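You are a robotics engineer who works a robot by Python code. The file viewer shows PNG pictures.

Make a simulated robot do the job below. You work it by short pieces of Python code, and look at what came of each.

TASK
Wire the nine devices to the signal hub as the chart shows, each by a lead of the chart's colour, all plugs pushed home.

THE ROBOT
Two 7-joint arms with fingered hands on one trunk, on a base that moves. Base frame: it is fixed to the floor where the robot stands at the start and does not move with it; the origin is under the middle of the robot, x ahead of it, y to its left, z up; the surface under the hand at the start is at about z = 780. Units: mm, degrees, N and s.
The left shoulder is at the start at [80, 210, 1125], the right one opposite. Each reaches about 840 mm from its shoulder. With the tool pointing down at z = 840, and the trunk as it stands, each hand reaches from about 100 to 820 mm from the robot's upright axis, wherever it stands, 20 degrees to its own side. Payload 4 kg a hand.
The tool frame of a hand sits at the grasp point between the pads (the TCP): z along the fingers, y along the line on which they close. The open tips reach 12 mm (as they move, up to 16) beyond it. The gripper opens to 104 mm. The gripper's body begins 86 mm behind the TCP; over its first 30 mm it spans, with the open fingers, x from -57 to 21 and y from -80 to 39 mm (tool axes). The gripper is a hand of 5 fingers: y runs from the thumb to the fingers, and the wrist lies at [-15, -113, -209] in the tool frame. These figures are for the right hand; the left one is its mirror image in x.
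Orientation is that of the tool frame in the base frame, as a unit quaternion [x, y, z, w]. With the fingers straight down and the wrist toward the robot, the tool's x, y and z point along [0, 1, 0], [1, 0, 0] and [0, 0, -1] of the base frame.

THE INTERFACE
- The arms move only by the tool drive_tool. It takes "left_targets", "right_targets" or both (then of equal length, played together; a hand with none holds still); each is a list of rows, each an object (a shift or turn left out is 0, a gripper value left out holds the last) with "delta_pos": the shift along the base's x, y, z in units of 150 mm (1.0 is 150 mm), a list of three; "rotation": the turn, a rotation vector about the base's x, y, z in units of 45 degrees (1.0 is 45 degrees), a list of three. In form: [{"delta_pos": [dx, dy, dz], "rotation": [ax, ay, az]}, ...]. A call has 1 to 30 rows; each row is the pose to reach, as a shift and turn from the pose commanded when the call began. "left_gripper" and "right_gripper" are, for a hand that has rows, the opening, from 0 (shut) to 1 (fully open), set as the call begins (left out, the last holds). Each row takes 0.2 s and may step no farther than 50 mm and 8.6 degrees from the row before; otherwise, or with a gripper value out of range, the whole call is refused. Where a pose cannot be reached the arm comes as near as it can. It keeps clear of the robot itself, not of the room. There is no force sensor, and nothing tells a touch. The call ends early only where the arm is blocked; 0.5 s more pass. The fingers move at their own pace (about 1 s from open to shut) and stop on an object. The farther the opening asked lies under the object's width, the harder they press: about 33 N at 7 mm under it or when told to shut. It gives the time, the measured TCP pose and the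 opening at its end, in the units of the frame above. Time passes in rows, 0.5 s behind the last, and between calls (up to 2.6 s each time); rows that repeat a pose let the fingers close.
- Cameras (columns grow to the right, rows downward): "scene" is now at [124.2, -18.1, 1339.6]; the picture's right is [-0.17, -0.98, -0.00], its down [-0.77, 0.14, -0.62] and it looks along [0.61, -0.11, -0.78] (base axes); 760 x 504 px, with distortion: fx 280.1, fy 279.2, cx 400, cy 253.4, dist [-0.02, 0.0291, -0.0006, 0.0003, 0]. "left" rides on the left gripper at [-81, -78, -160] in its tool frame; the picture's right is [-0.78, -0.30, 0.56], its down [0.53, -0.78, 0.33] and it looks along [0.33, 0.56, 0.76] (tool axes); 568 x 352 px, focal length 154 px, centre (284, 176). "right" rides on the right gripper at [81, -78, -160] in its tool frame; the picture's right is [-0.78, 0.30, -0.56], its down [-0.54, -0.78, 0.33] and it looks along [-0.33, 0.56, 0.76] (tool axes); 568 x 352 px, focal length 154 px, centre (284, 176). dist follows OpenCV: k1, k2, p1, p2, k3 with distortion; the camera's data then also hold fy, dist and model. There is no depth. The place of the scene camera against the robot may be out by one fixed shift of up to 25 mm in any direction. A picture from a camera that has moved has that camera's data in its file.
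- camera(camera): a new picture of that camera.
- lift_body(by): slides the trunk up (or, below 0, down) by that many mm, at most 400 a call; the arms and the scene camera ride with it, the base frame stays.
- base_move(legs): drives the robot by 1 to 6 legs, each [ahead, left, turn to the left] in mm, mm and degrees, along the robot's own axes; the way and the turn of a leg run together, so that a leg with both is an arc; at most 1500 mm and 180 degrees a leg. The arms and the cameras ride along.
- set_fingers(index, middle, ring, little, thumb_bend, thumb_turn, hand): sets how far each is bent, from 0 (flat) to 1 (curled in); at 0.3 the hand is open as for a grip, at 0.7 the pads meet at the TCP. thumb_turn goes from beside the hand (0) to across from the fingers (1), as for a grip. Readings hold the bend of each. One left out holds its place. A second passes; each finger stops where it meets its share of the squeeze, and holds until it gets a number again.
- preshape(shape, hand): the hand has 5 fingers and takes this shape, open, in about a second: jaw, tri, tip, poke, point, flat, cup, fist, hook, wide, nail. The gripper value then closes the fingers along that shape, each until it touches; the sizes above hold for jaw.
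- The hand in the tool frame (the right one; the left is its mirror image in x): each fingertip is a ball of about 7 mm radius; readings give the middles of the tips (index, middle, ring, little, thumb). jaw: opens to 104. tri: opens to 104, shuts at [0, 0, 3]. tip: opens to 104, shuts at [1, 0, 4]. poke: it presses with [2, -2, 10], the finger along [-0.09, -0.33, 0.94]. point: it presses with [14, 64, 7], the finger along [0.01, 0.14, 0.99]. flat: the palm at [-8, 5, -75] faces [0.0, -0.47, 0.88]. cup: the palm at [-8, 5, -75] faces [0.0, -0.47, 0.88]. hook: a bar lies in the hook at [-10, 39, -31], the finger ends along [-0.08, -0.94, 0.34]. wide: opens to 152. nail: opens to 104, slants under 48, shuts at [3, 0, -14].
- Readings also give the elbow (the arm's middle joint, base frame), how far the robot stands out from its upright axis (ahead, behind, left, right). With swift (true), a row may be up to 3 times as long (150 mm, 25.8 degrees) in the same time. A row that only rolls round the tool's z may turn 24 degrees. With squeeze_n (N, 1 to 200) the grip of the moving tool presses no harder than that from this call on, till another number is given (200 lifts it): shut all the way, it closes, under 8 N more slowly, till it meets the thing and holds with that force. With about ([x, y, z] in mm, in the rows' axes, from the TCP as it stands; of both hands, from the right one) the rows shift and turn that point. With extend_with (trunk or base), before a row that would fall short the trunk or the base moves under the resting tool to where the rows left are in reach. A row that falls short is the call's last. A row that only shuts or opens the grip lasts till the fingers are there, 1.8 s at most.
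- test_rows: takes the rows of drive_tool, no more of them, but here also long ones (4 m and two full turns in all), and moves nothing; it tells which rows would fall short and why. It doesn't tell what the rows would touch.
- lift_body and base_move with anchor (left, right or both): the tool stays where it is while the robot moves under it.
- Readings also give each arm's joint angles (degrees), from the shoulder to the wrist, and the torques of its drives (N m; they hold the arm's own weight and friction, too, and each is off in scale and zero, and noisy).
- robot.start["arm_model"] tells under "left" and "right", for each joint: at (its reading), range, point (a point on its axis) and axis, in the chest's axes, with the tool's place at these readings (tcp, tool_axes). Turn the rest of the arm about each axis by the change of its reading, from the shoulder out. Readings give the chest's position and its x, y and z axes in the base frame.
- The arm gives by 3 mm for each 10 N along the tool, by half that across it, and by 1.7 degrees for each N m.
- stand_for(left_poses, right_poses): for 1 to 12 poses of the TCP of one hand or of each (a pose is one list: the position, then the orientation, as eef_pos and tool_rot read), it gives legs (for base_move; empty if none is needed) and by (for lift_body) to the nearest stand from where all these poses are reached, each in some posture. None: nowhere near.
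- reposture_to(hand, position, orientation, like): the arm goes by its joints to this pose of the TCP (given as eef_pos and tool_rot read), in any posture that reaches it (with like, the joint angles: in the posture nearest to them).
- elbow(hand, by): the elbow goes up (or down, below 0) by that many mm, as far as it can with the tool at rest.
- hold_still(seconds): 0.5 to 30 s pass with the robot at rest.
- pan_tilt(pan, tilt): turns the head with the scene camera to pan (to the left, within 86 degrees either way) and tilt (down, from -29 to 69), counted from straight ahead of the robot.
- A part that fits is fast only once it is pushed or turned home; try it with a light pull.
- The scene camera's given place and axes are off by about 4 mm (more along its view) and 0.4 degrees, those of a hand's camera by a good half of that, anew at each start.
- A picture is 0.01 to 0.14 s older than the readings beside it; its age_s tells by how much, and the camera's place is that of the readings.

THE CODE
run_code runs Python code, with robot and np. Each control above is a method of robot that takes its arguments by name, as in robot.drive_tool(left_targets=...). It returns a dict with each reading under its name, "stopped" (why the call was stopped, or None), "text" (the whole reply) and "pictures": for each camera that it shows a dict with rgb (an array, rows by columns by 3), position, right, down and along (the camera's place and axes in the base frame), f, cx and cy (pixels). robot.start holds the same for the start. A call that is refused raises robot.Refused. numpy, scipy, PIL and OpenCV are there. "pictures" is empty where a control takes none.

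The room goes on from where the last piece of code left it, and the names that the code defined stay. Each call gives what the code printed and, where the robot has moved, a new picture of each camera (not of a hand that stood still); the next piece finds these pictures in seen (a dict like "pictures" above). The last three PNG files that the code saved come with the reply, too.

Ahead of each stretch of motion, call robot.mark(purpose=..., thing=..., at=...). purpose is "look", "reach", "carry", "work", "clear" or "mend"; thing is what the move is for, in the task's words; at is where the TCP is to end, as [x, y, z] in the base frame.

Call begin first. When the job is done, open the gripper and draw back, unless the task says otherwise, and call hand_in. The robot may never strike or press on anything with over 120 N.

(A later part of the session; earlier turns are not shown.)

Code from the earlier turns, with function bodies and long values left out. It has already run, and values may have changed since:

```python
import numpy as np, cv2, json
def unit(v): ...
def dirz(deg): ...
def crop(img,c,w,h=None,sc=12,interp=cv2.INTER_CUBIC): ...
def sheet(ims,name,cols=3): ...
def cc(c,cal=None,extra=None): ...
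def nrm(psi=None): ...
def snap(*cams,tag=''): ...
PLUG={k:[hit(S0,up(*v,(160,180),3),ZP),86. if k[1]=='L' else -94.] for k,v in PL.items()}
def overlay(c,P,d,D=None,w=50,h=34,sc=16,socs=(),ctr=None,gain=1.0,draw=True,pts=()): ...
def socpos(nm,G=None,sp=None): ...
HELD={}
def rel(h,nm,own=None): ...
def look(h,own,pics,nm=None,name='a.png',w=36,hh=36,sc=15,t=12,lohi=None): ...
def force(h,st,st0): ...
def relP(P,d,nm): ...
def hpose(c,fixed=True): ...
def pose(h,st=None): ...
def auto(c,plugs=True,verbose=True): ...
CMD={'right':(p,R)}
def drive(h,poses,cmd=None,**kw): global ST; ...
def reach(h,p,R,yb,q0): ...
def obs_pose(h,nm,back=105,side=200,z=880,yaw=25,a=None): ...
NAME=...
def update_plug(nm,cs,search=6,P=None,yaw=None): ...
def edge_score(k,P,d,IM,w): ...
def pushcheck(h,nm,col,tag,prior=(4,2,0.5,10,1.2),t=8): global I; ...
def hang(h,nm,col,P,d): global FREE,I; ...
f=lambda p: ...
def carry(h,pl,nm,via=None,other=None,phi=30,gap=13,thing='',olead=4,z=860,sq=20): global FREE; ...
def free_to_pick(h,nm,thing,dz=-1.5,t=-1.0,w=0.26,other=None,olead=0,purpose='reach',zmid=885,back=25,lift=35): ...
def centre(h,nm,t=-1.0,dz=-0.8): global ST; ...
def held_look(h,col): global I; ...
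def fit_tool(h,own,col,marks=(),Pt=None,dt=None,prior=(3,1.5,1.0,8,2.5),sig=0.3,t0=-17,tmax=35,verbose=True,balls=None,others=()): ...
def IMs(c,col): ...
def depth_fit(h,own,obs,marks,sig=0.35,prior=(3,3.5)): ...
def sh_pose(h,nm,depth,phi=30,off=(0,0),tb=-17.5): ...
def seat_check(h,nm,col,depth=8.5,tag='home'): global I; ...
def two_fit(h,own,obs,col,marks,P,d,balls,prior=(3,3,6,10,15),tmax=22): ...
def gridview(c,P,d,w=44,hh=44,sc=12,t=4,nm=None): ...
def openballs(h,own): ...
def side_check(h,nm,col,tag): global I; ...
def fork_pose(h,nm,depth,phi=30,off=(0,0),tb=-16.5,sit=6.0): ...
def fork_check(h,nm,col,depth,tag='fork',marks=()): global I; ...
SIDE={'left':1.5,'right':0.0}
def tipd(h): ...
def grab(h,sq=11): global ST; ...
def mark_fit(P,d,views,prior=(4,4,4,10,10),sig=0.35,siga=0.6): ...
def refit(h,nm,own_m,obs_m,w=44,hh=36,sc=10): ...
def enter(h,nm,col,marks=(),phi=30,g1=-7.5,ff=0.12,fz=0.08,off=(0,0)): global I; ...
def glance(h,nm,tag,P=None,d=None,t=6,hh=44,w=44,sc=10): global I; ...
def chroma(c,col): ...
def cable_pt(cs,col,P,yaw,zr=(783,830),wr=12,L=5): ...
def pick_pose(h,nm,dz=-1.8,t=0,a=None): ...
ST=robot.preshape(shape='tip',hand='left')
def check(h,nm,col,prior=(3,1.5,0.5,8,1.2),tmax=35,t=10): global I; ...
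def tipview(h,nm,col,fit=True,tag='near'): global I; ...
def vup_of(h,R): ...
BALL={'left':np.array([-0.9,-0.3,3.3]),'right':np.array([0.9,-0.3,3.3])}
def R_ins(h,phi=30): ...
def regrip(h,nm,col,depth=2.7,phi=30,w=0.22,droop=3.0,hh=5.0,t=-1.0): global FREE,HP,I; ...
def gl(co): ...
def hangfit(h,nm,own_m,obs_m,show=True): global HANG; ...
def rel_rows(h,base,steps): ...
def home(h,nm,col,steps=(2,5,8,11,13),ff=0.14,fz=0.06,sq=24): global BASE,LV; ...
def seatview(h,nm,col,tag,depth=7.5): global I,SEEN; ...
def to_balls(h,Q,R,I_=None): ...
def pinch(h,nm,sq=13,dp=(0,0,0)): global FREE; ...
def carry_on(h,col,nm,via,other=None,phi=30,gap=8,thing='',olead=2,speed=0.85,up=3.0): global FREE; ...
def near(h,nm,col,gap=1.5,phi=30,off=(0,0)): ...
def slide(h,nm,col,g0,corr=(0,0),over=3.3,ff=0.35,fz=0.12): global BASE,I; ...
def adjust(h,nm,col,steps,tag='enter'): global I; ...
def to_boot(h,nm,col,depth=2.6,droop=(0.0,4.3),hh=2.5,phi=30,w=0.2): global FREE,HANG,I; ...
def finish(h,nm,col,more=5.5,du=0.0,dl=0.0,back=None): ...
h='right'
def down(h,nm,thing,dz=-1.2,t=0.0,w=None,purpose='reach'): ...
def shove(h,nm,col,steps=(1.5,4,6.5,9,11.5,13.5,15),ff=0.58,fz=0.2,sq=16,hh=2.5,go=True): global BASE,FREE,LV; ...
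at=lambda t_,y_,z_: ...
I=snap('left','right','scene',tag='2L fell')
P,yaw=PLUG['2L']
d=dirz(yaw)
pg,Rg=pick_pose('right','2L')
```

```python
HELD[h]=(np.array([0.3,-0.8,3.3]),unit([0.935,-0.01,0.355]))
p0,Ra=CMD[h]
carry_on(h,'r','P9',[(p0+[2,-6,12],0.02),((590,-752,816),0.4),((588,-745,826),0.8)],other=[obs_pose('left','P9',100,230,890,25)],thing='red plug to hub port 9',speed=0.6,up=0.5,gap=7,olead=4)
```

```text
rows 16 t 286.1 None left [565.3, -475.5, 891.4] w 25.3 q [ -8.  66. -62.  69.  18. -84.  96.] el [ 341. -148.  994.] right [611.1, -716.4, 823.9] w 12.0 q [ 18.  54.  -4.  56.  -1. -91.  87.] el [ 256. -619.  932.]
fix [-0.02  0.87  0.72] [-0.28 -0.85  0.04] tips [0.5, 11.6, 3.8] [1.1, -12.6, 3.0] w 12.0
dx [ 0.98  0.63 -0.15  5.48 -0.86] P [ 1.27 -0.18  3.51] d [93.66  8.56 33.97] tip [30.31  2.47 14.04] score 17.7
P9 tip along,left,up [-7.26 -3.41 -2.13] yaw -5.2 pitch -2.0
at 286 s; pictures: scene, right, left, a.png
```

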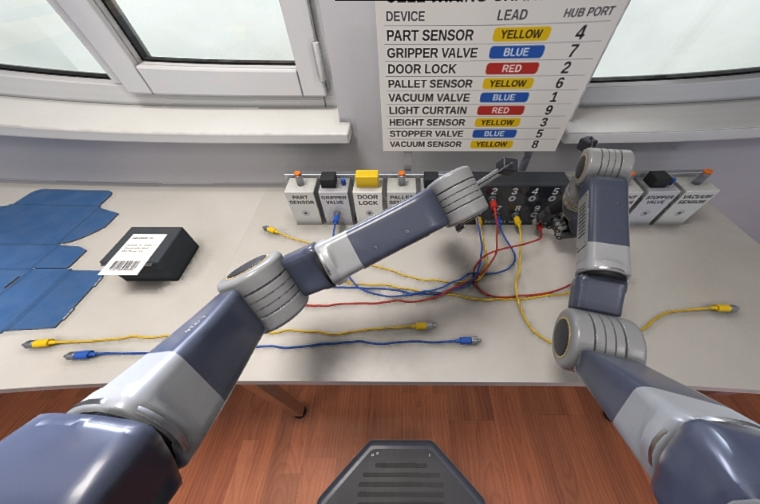

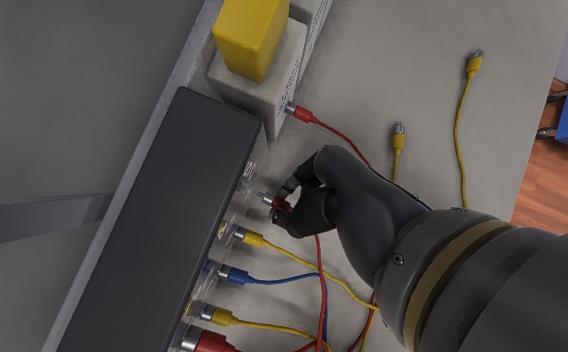

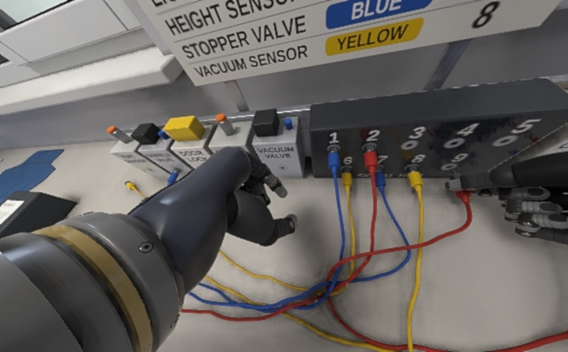

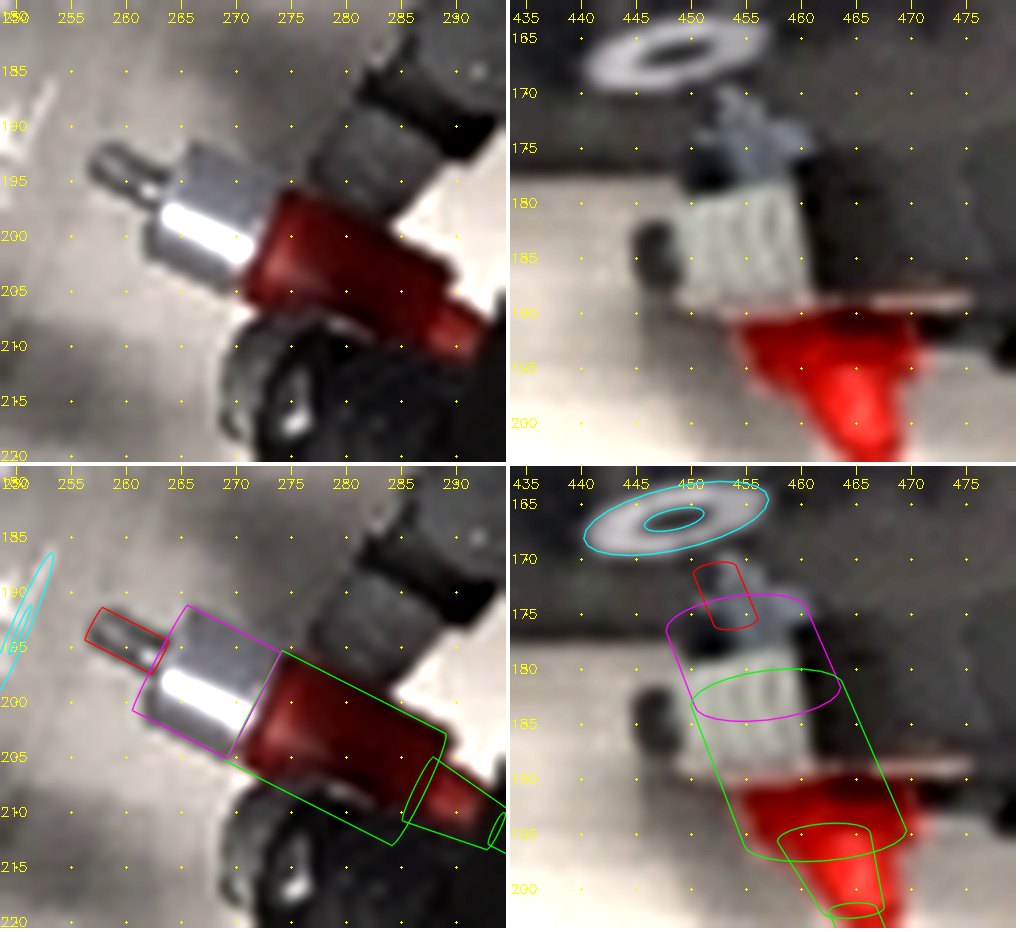

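```python
depth_fit(h,I[h],I['left'],[(29,(453.2,171.5)),(17,(456.1,177.5)),(-9,(462.8,193.5))],prior=(3,5))
near(h,'P9','r',gap=1.8,off=(0.1,0.0))
```

```text
depth [-1.9   0.87] res [-0.12  0.17 -0.01] P [ 2.04 -0.92  1.93] d [93.12  9.17 35.27]
P9 tip along,left,up [-7.11 -3.58 -0.72] yaw -5.1 pitch -2.8
right t 287.5 None w 12.0 tips [0.5, 11.6, 3.8] [1.1, -12.6, 3.0] F [ 0.27 -0.03  1.46]
hand: P9 tip along,left,up [-0.67 -0.15  1.27] yaw 0.1 pitch -0.0
dx [-0.48  0.61 -0.1   1.9  -0.34] P [ 1.58 -0.36  1.65] d [92.99 12.47 34.59] tip [30.4   3.51 12.37] score 11.2
plug: P9 tip along,left,up [-1.17 -1.72  0.7 ] yaw -1.8 pitch -0.7
at 288 s; pictures: scene, right, a.png
```

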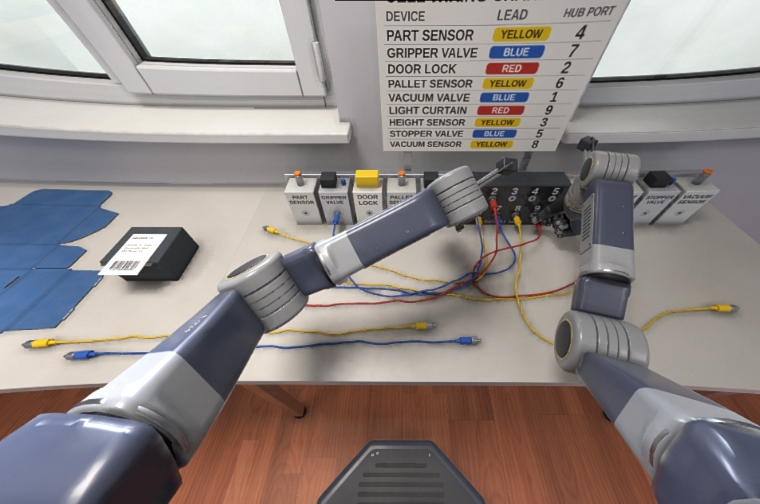

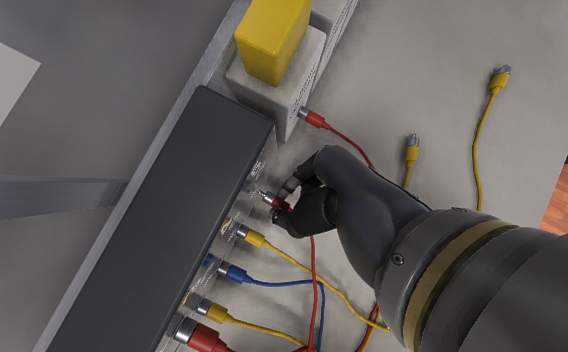

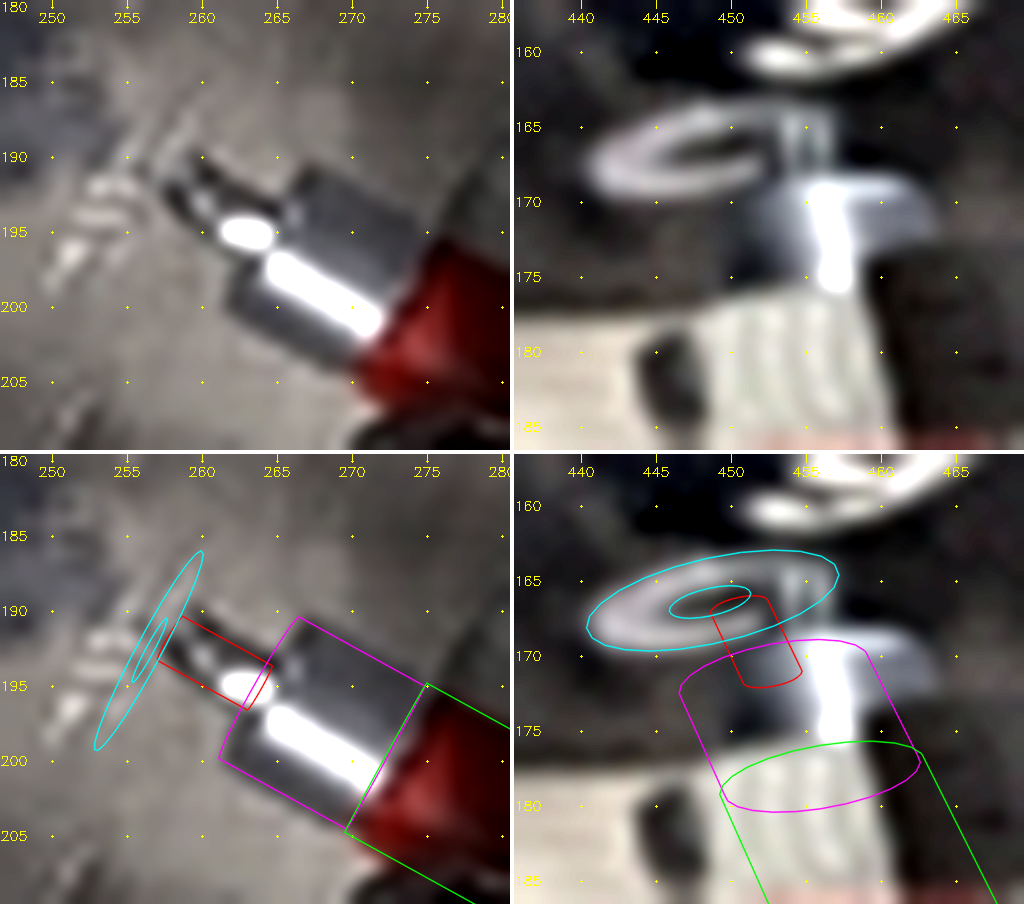

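```python
look(h,I[h],[I[h],I['left']],'P9',w=50,hh=50,sc=10,t=6)
```

```text
at 288 s; pictures: a.png
```

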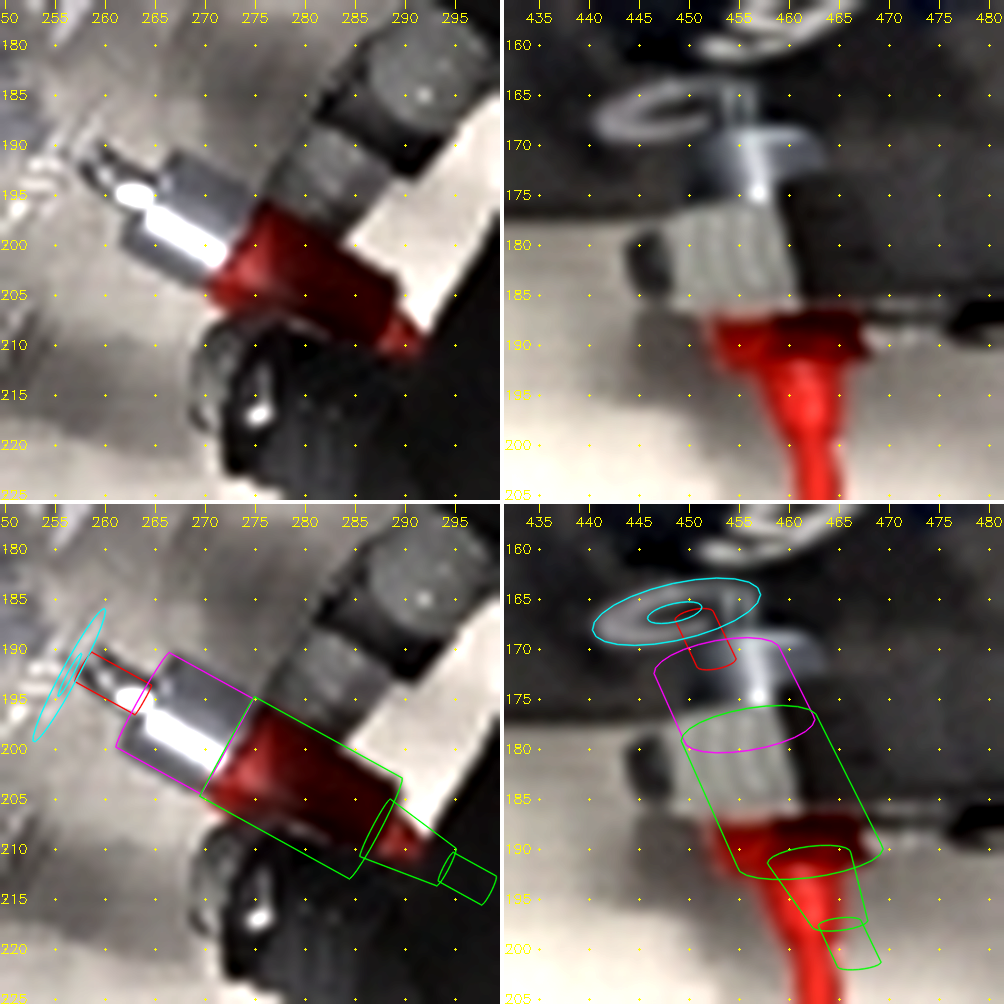

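```python
refit(h,'P9',[(29,(259.2,192.0)),(10.5,(273,200.4),1),(17,(268.4,197.7)),(-10,(287.2,208.3))],[(29,(454.8,165.5)),(17,(456.6,172.5)),(-9,(460.1,189.7)),(-20,(462.3,198))],hh=44)
e=rel(h,'P9',I[h]); print(e)
st=np.array([-1.6-e[0],0.3-e[1],0.3-e[2]]); print(st)
drive(h,rel_rows(h,CMD[h],[(min(st[0],0)-0.5,st[1]*.5,st[2]*.5),tuple(st)]),cmd=CMD[h]); tipview(h,'P9','r')
```

```text
res [ 0.15 -0.17 -0.02 -0.15  0.15 -0.05  0.16 -0.21  0.1 ]
HELD [ 0.79 -0.95  1.02] [98.37  6.56 16.75]
P9 tip along,left,up [-2.74 -2.77  7.1 ] body [-33.16  -0.49   1.6 ] yaw -4.2 pitch 10.2
P9 tip along,left,up [-2.74 -2.77  7.1 ] yaw -4.2 pitch 10.2
[-2.74 -2.77  7.1 ]
[ 1.14  3.07 -6.8 ]
right t 291.1 None w 10.2 tips [-0.5, 13.1, 4.5] [0.7, -12.0, 2.5] F [0.82 0.01 0.66]
hand: P9 tip along,left,up [-1.68 -1.13  0.77] yaw -4.2 pitch 10.2
dx [ 0.33  0.66 -0.08  5.06 -0.28] P [ 1.08 -0.27  0.99] d [97.49 15.34 16.12] tip [31.3   4.49  5.98] score 13.0
plug: P9 tip along,left,up [-1.42 -4.18 -0.74] yaw -8.7 pitch 7.7
at 291 s; pictures: scene, right, a.png
```

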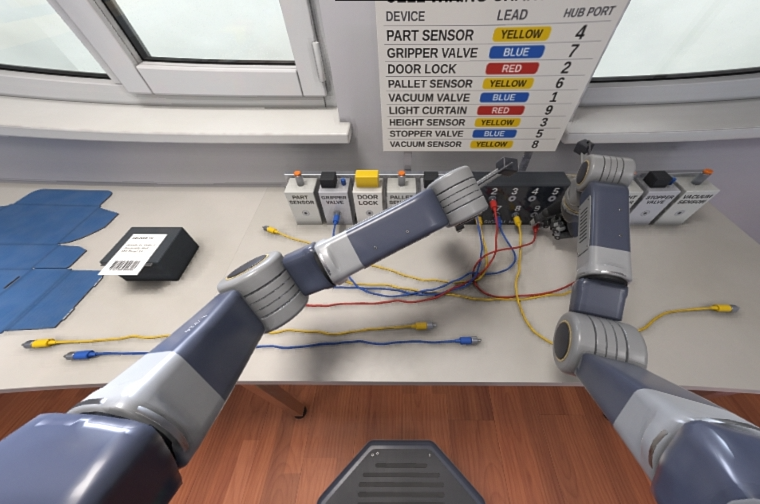

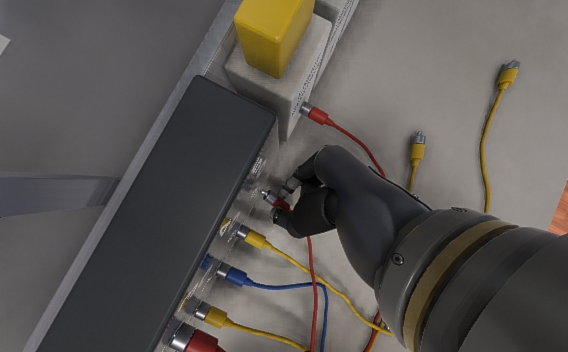

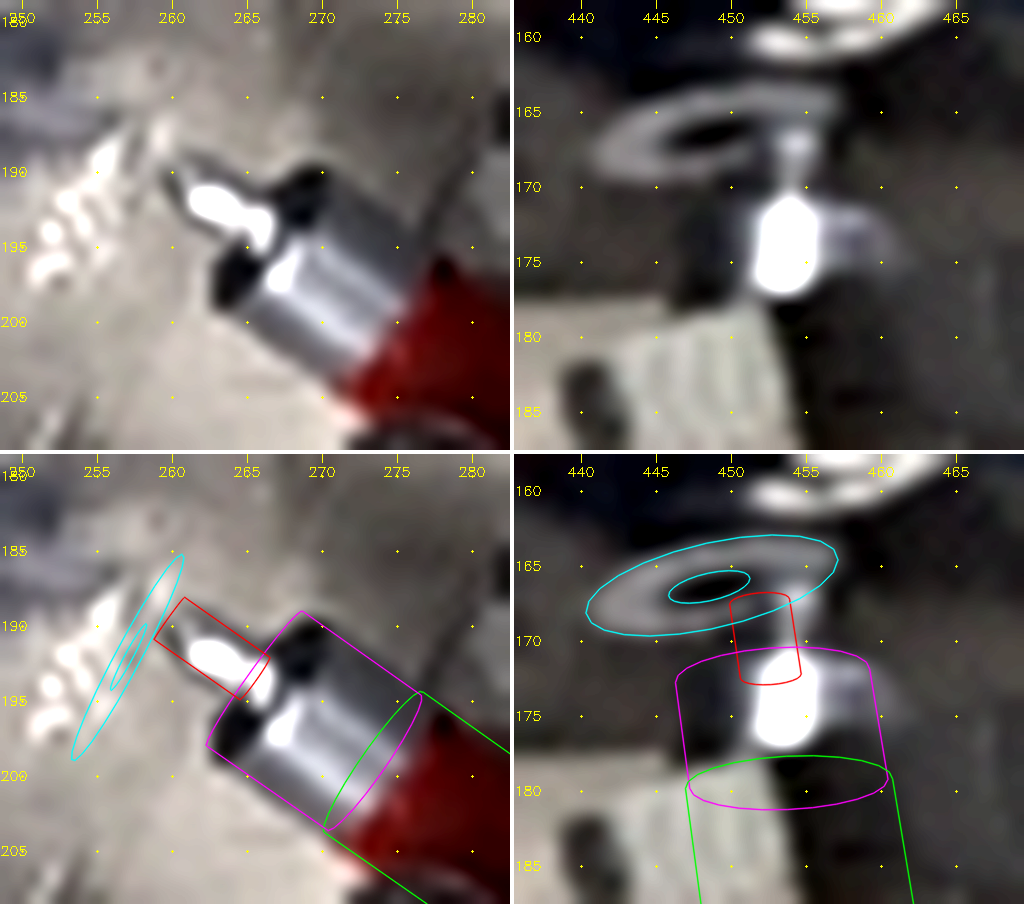

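```python
drive(h,rel_rows(h,CMD[h],[(-0.8,2.0,-0.5)]),cmd=CMD[h],right_gripper=0.0,squeeze_n=19)
I=snap(h,'left',tag='firm P9')
for c in I.values(): auto(c,verbose=False)
HELD[h]=fit_tool(h,I[h],'r',prior=(2,1,0.3,5,0.6),tmax=27); rel(h,'P9',I[h]); look(h,I[h],[I[h],I['left']],'P9',w=50,hh=50,sc=10,t=6)
```

```text
right t 294.6 None w 8.7 tips [1.7, 11.9, 4.2] [0.7, -12.0, 2.5] F [0.26 0.37 0.76]
dx [ 0.04  0.96 -0.05 -2.01 -0.08] P [0.98 0.69 0.92] d [97.99 11.86 16.05] tip [31.36  4.36  5.9 ] score 13.1
P9 tip along,left,up [-2.78 -2.62 -3.36] yaw -7.0 pitch 8.8
at 295 s; pictures: scene, a.png
```

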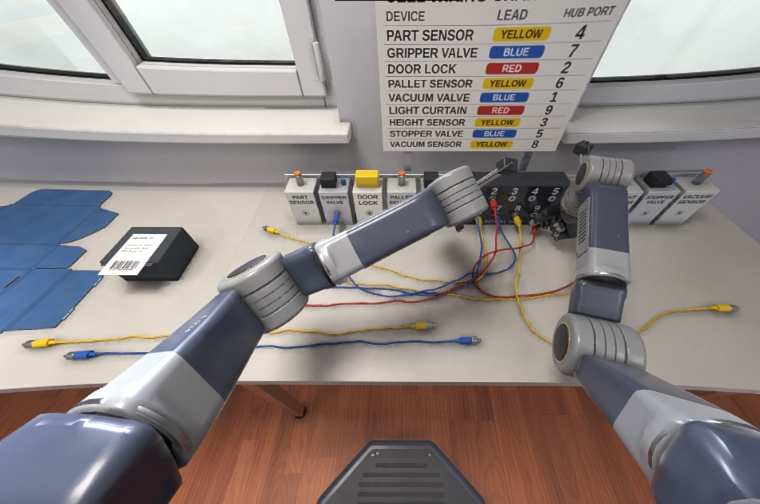

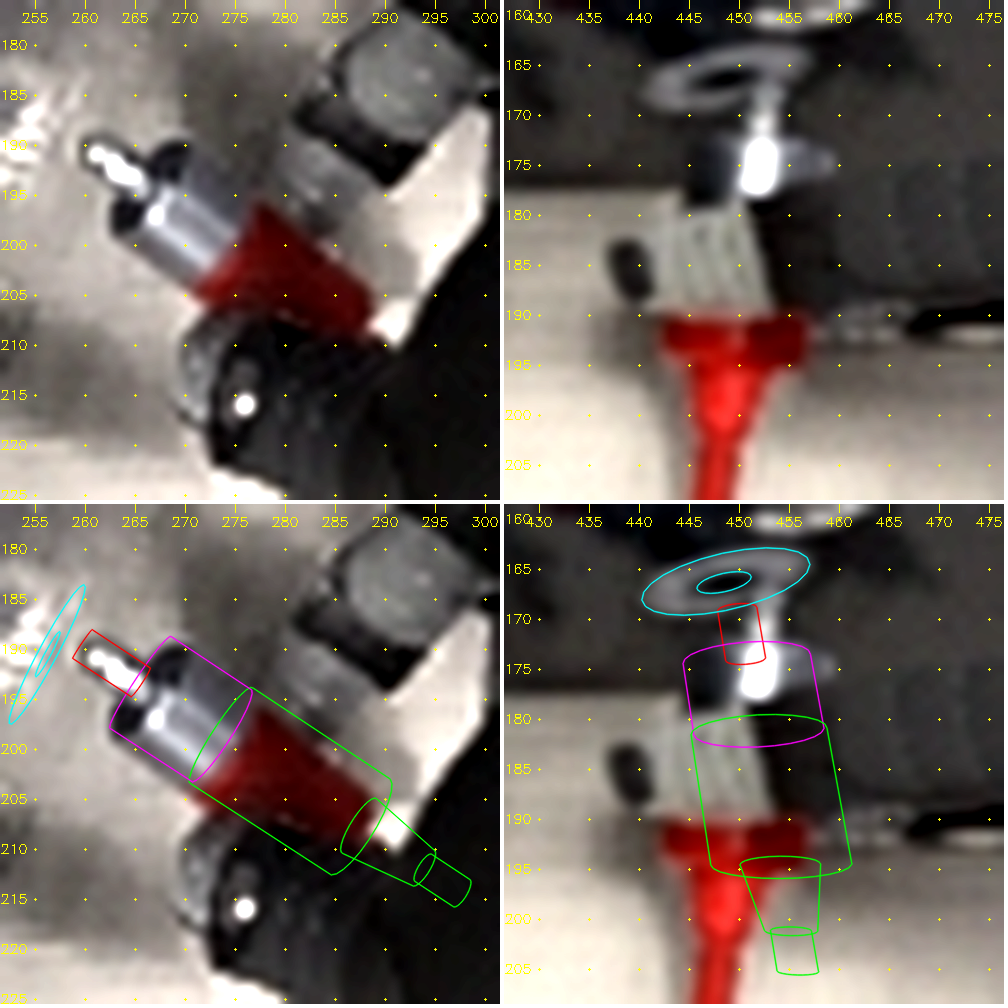

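```python
def refit(h,nm,own_m,obs_m,w=44,hh=36,sc=10,prior=(4,4,4,15,15),t=10):
    o='left' if h=='right' else 'right'; p,R=hpose(I[h]); P,d=mark_fit(p+R@HELD[h][0],R@HELD[h][1],[(I[h],own_m),(I[o],obs_m)],prior=prior)
    HELD[h]=(R.T@(P-p),R.T@d); print('HELD',HELD[h][0],HELD[h][1]*100); relP(P,d,nm)
    sheet([gridview(I[c],P,d,w=w,hh=hh,sc=sc,t=t,nm=nm)[1] for c in(h,o)],'a.png',2)
refit(h,'P9',[(29,(260.7,190.3)),(10.5,(274.2,201.0),1),(17,(269.8,197.3))],[(29,(452.4,169)),(17,(451.7,176.5)),(-9,(449.6,193)),(-20,(448.3,201))],hh=50,w=50,t=6)
print('cable',[np.round(cable_pt([I['left'],I['right']],'r',P_,yw,wr=25,zr=(783,840))[0]) for P_,yw in[((570,-700),-40),((555,-670),-75),((548,-630),-85),((540,-590),-85)]])
sheet([crop(I['left']['rgb'],(410,250),200,180,4,cv2.INTER_LANCZOS4)[0]],'b.png',1)
```

```text
res [-0.05 -0.06 -0.04  0.11 -0.13  0.13  0.13 -0.15]
HELD [-0.98 -1.41  3.26] [99.29 10.43 -5.75]
P9 tip along,left,up [-6.02 -2.48  0.87] body [-34.38   4.35  -9.6 ] yaw -12.7 pitch 19.8
cable [array([ 583., -684.,  827.]), array([ 557., -669.,  807.]), array([ 537., -631.,  821.]), array([ 527., -591.,  831.])]
at 295 s; pictures: a.png, b.png
```

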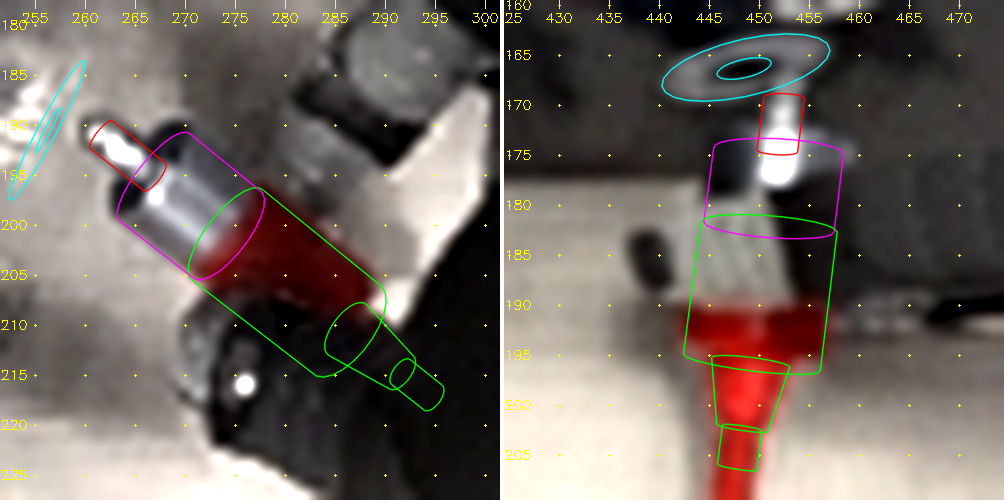

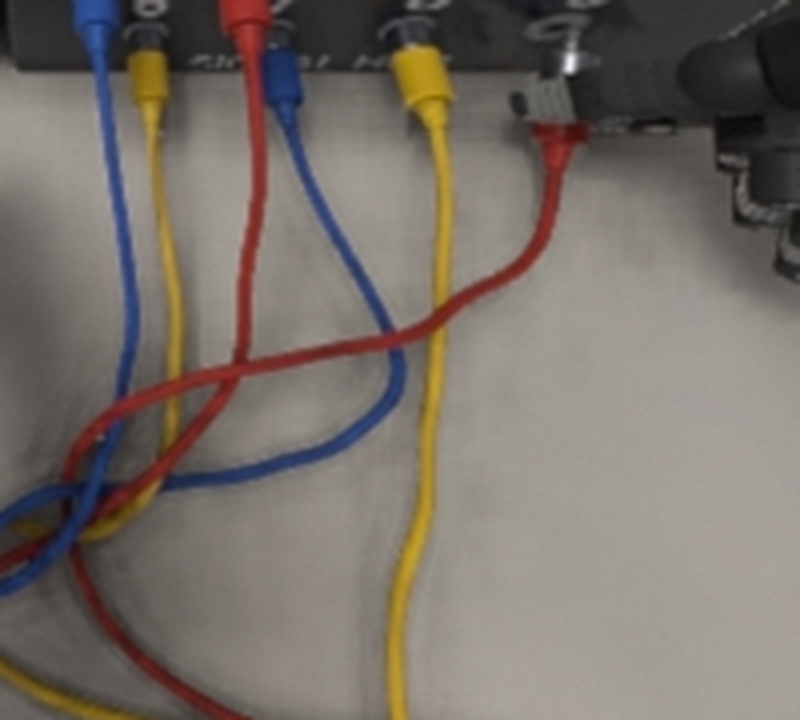

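```python
P_=HELD[h][0]+HELD[h][1]*1.0; HELD[h]=(P_,HELD[h][1]); e=rel(h,'P9',I[h])
st=np.array([-2.0-e[0],0.5-e[1],0.0-e[2]]); print(st)
drive(h,rel_rows(h,CMD[h],[tuple(st)]),cmd=CMD[h]); tipview(h,'P9','r',fit=False)
```

```text
P9 tip along,left,up [-5.11 -2.7   1.21] yaw -12.7 pitch 19.8
[ 3.11  3.2  -1.21]
right t 295.2 None w 8.1 tips [1.7, 11.9, 4.2] [0.7, -12.0, 2.5] F [ 0.38 -0.17  0.77]
hand: P9 tip along,left,up [-1.87  0.75  0.98] yaw -12.7 pitch 19.9
at 295 s; pictures: scene, right, a.png
```

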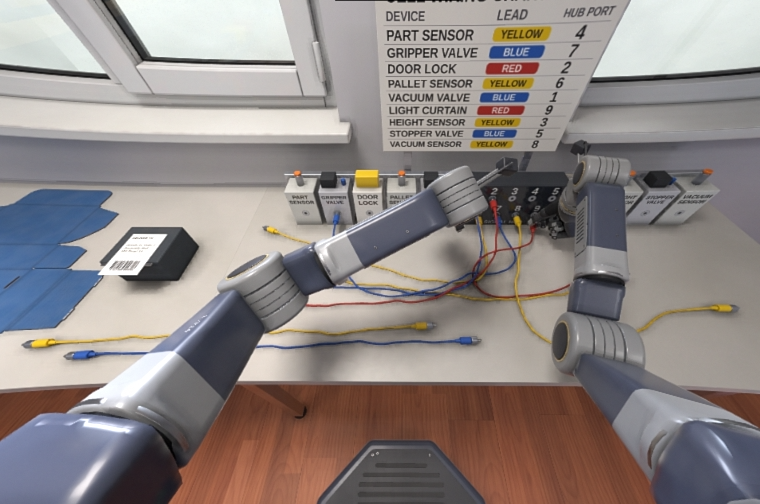

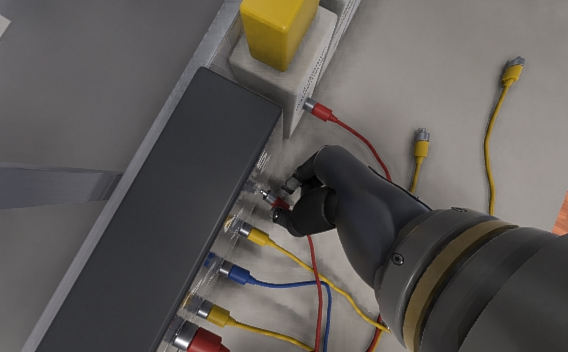

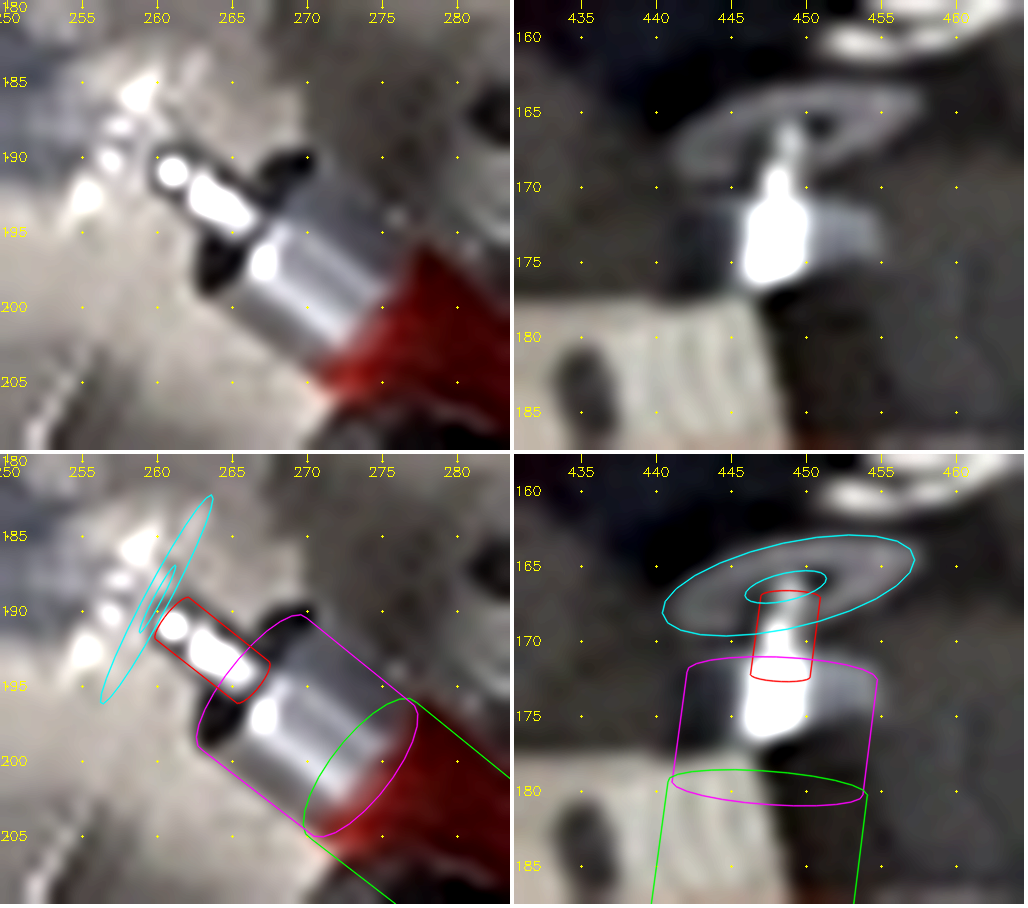

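```python
FREE=ST; BASE=CMD[h]
drive(h,rel_rows(h,BASE,[(1.2,-0.6,0),(3.5,-0.6,0.2),(5.7,-0.8,0.7),(5.2,-2.6,3.5),(4.6,-4.4,6.3),(4.2,-6.0,9),(4.2,-6.8,10.8)]),cmd=BASE)
glance(h,'P9','enter',socpos('P9')-nrm()*28.5,nrm(),hh=46,w=50)
```

```text
right t 297.2 None w 6.8 tips [1.6, 9.9, 4.0] [0.2, -9.2, 2.0] F [ 3.16 -0.33  3.46]
at 297 s; pictures: scene, right, a.png
```

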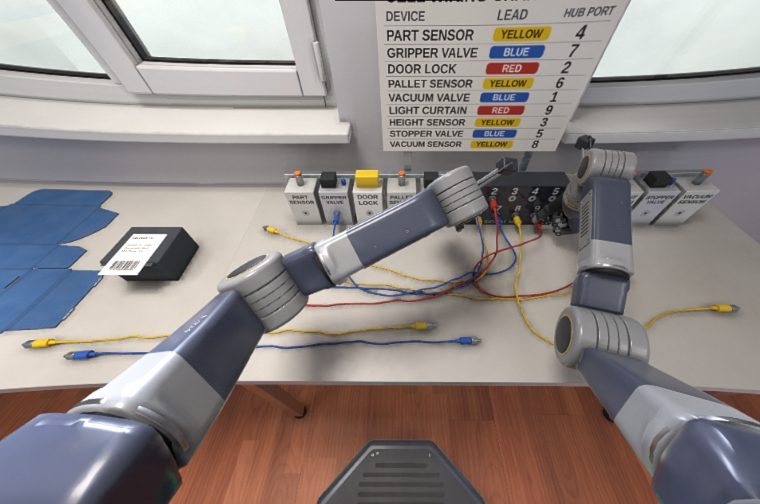

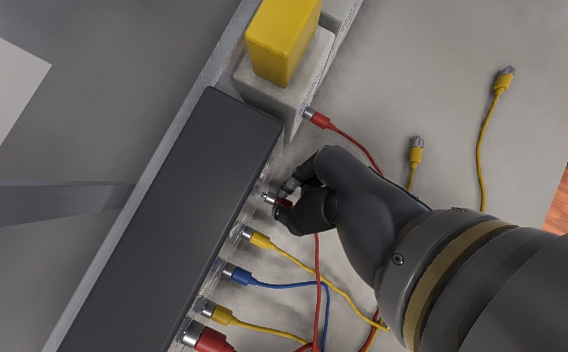

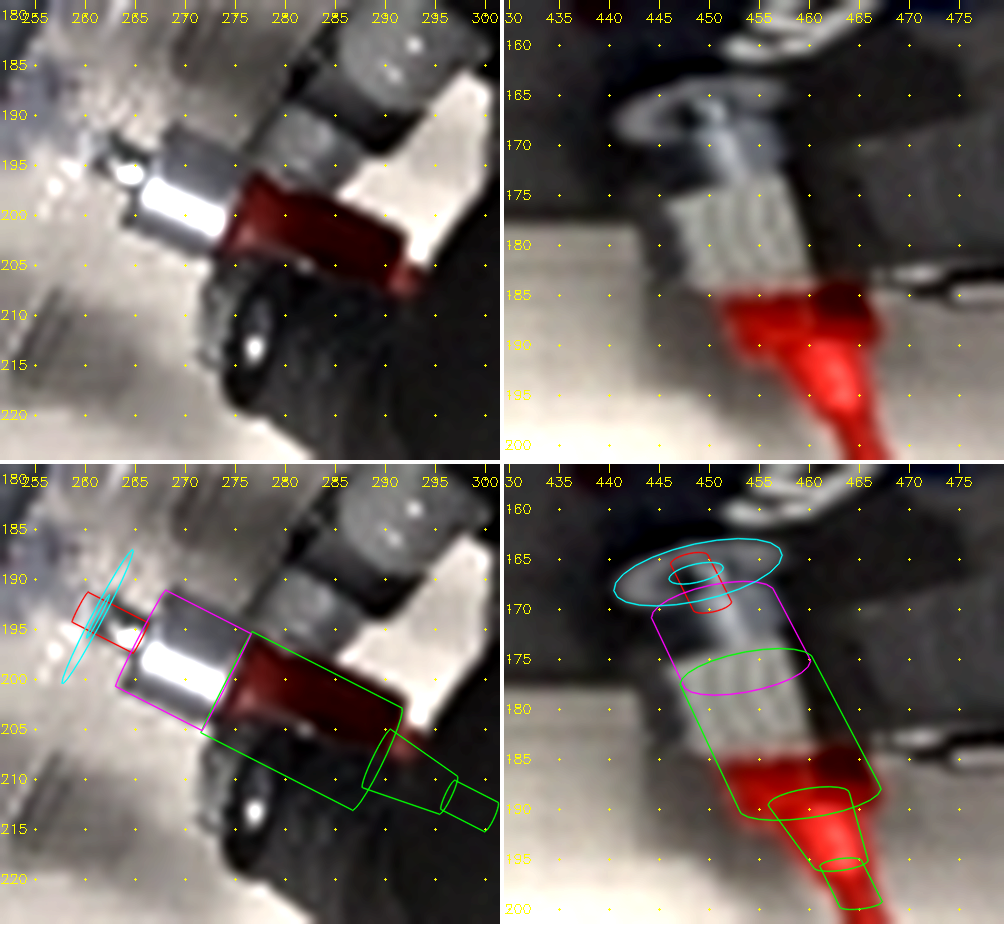

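```python
p,R=hpose(I[h]); v=vup_of(h,R); bm=p+R@BALL[h]; Pc=socpos('P9')-nrm()*28.7; e=Pc-bm; print('now: along %.1f pinch %.1f h %.1f'%(e@nrm(),e@R[:,1],e@v))
tgt=Pc-v*9.5+nrm()*(-0.5)-R[:,1]*0.5; pc,Rc=CMD[h]; mv=tgt-bm-nrm()*0.5; print(mv)
drive(h,[(pc+mv*0.15,Rc),(pc+mv*.6,Rc),(pc+mv,Rc)],cmd=CMD[h],right_gripper=0.21)
I=snap(h,'left',tag='hang P9'); FREE=ST
drive(h,[CMD[h]],cmd=CMD[h],right_gripper=0.0,squeeze_n=12)
for c in I.values(): auto(c,verbose=False)
I0=I; Pq=Pc-v*5; dq=unit(socpos('P9')+nrm()*2.3-Pq)
sheet([gridview(I0[c],Pq,dq,nm='P9',sc=10,hh=46,w=50)[1] for c in(h,'left')],'b.png',2)
glance(h,'P9','regrip',Pq,dq,hh=46,w=50)
```

```text
now: along -2.6 pinch 0.5 h 1.7
[-3.86  3.84 -6.74]
right t 298.3 None w 22.2 tips [0.0, 17.9, 3.4] [-0.1, -18.5, 2.1] F [ 0.1   0.18 -0.31]
right t 299.6 None w 11.2 tips [2.0, 11.7, 3.7] [-0.1, -12.4, 3.1] F [0.16 0.4  0.95]
at 300 s; pictures: scene, right, b.png, a.png
```

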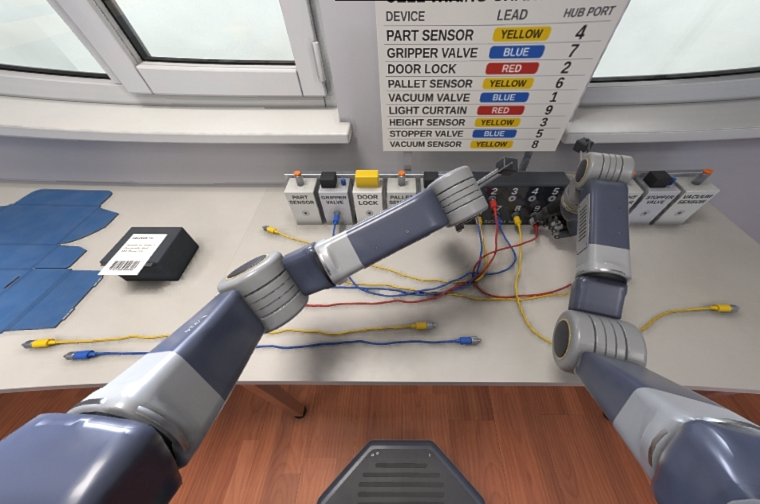

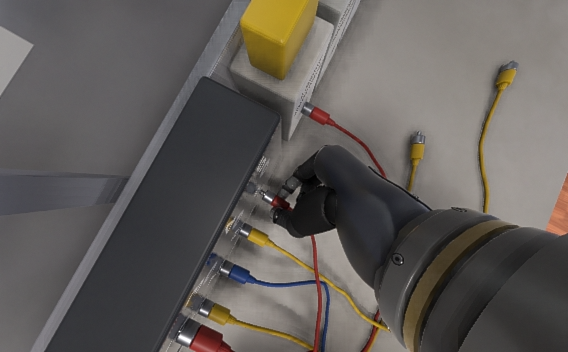

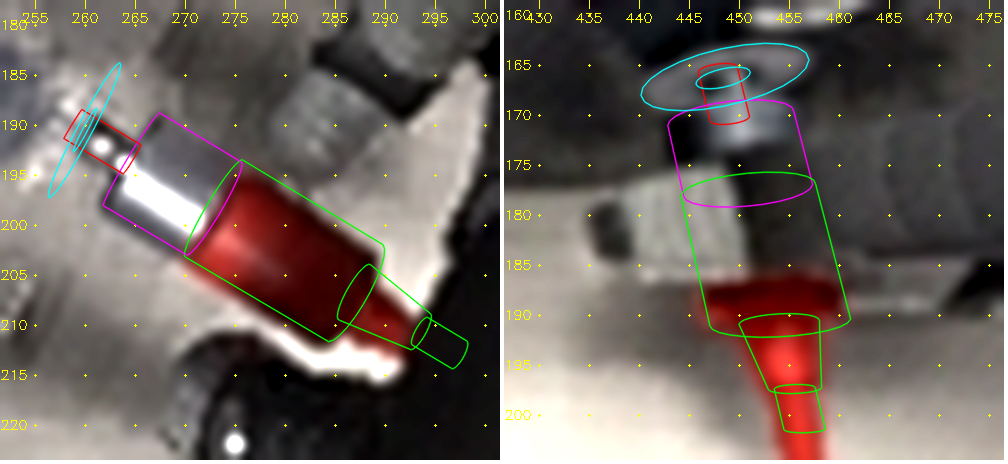

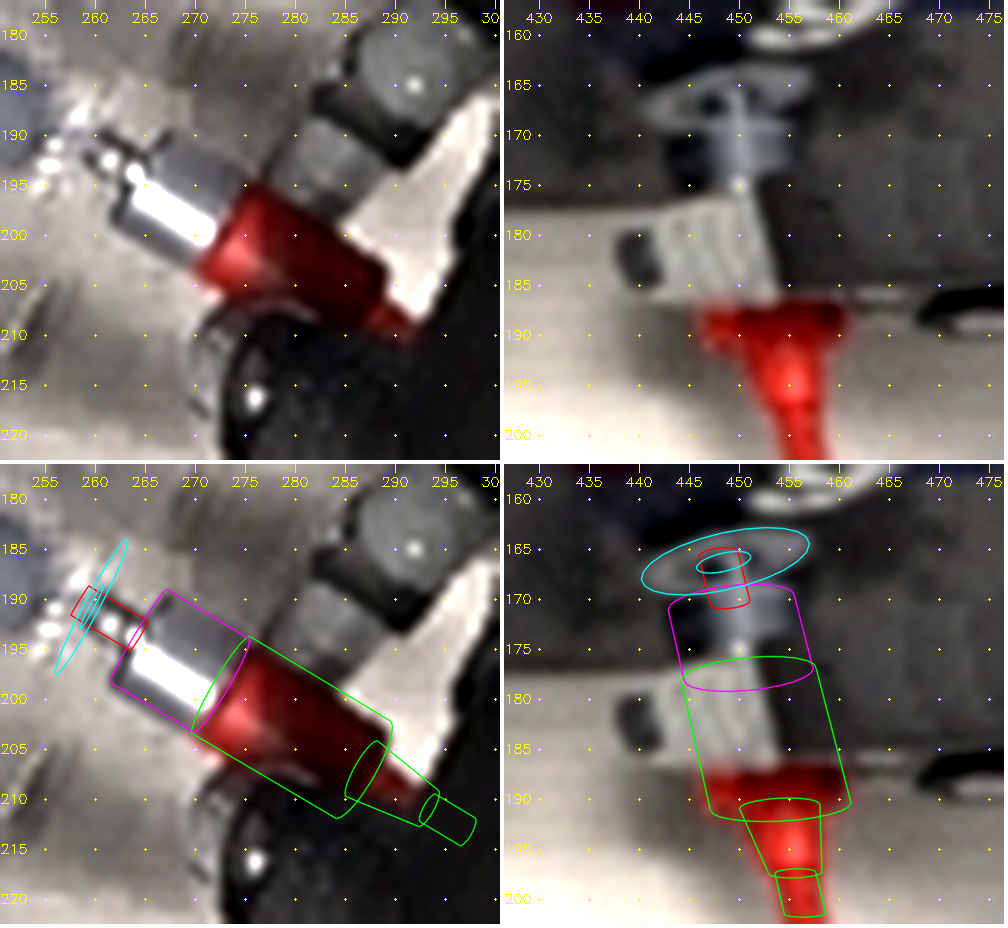

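```python
import inspect,types
print(h, CMD[h][0], pose(h)[0])
seatview(h,'P9','r','resume',2.5)
print(force(h,ST,FREE))
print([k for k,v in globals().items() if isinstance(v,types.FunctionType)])
```

```text
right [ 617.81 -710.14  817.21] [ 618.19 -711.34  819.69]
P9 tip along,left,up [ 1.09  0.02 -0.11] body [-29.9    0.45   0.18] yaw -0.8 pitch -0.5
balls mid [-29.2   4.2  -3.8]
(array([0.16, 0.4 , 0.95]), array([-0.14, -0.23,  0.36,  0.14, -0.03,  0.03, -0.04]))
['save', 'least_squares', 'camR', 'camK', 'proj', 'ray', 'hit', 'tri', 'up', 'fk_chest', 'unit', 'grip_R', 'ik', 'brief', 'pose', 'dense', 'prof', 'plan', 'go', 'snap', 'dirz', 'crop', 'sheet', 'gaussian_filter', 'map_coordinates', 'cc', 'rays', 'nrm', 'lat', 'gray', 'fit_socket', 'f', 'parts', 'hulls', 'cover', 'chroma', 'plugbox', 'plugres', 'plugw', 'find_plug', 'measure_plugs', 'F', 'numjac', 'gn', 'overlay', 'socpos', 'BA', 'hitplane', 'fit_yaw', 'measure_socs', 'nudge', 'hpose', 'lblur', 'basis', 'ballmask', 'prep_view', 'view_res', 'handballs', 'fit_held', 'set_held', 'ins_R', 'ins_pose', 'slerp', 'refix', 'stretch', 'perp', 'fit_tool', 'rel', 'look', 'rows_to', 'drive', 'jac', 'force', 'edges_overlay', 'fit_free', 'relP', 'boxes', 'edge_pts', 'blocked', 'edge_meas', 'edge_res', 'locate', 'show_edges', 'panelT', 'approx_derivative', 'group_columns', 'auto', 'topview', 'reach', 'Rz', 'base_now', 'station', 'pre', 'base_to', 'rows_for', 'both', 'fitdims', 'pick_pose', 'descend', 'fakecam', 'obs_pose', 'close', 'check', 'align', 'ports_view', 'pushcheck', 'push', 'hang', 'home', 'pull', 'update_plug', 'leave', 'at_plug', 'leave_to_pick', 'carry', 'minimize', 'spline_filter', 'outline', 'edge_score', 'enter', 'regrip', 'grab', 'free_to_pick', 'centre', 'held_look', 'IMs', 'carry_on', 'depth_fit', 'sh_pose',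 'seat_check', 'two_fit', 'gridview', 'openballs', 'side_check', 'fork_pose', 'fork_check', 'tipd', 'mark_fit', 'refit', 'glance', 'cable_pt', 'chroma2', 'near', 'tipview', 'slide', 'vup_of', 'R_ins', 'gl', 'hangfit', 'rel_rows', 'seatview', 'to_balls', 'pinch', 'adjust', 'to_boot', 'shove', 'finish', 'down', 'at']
at 300 s; pictures: a.png
```

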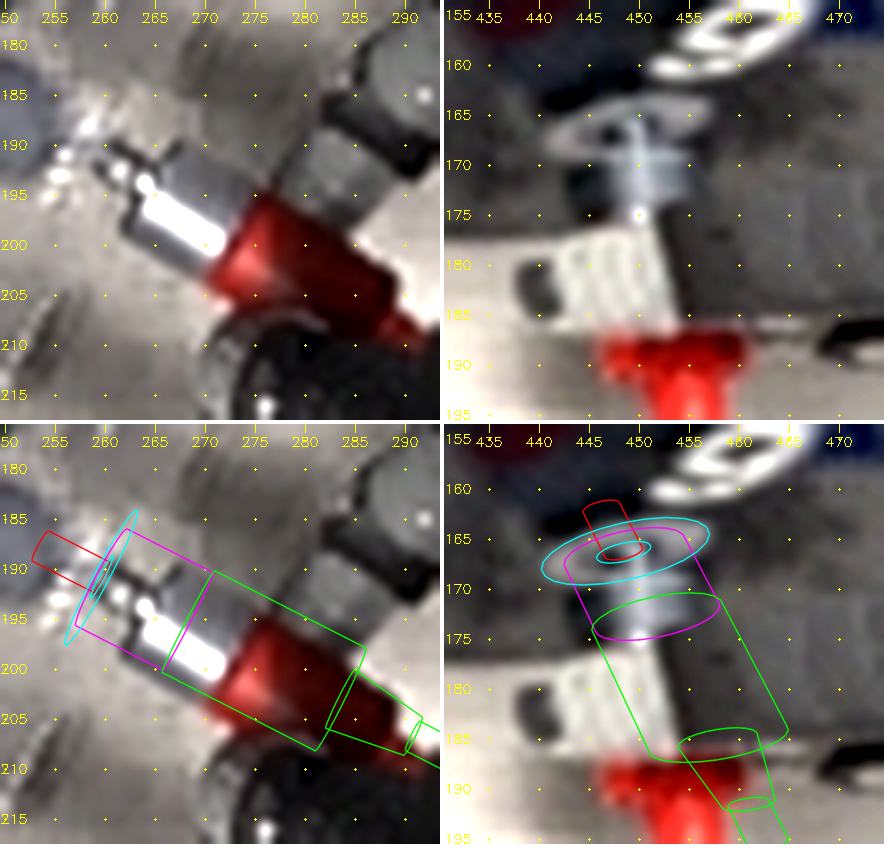

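```python
robot.mark(purpose='work',thing='plug home in '+NAME['P9'],at=(CMD[h][0]+nrm()*7+[0,0,4]).round(1).tolist())
drive(h,rel_rows(h,CMD[h],[(0.5,0,0),(1.8,-1.2,2.0),(3.0,-2.5,4.0),(3.8,-2.7,4.4)]),cmd=CMD[h],right_gripper=0.0,squeeze_n=20)
print(tipd(h)); seatview(h,'P9','r','push',3.0)
```

```text
right t 300.9 None w 10.1 tips [2.0, 11.7, 3.7] [-0.6, -10.6, 2.6] F [5.7  0.35 2.22]
22.299999999999997
P9 tip along,left,up [ 2.73 -1.87 -0.99] body [-28.25  -0.82  -0.42] yaw -1.9 pitch -1.1
balls mid [-27.6  -0.3  -2.8]
at 301 s; pictures: scene, right, a.png
```

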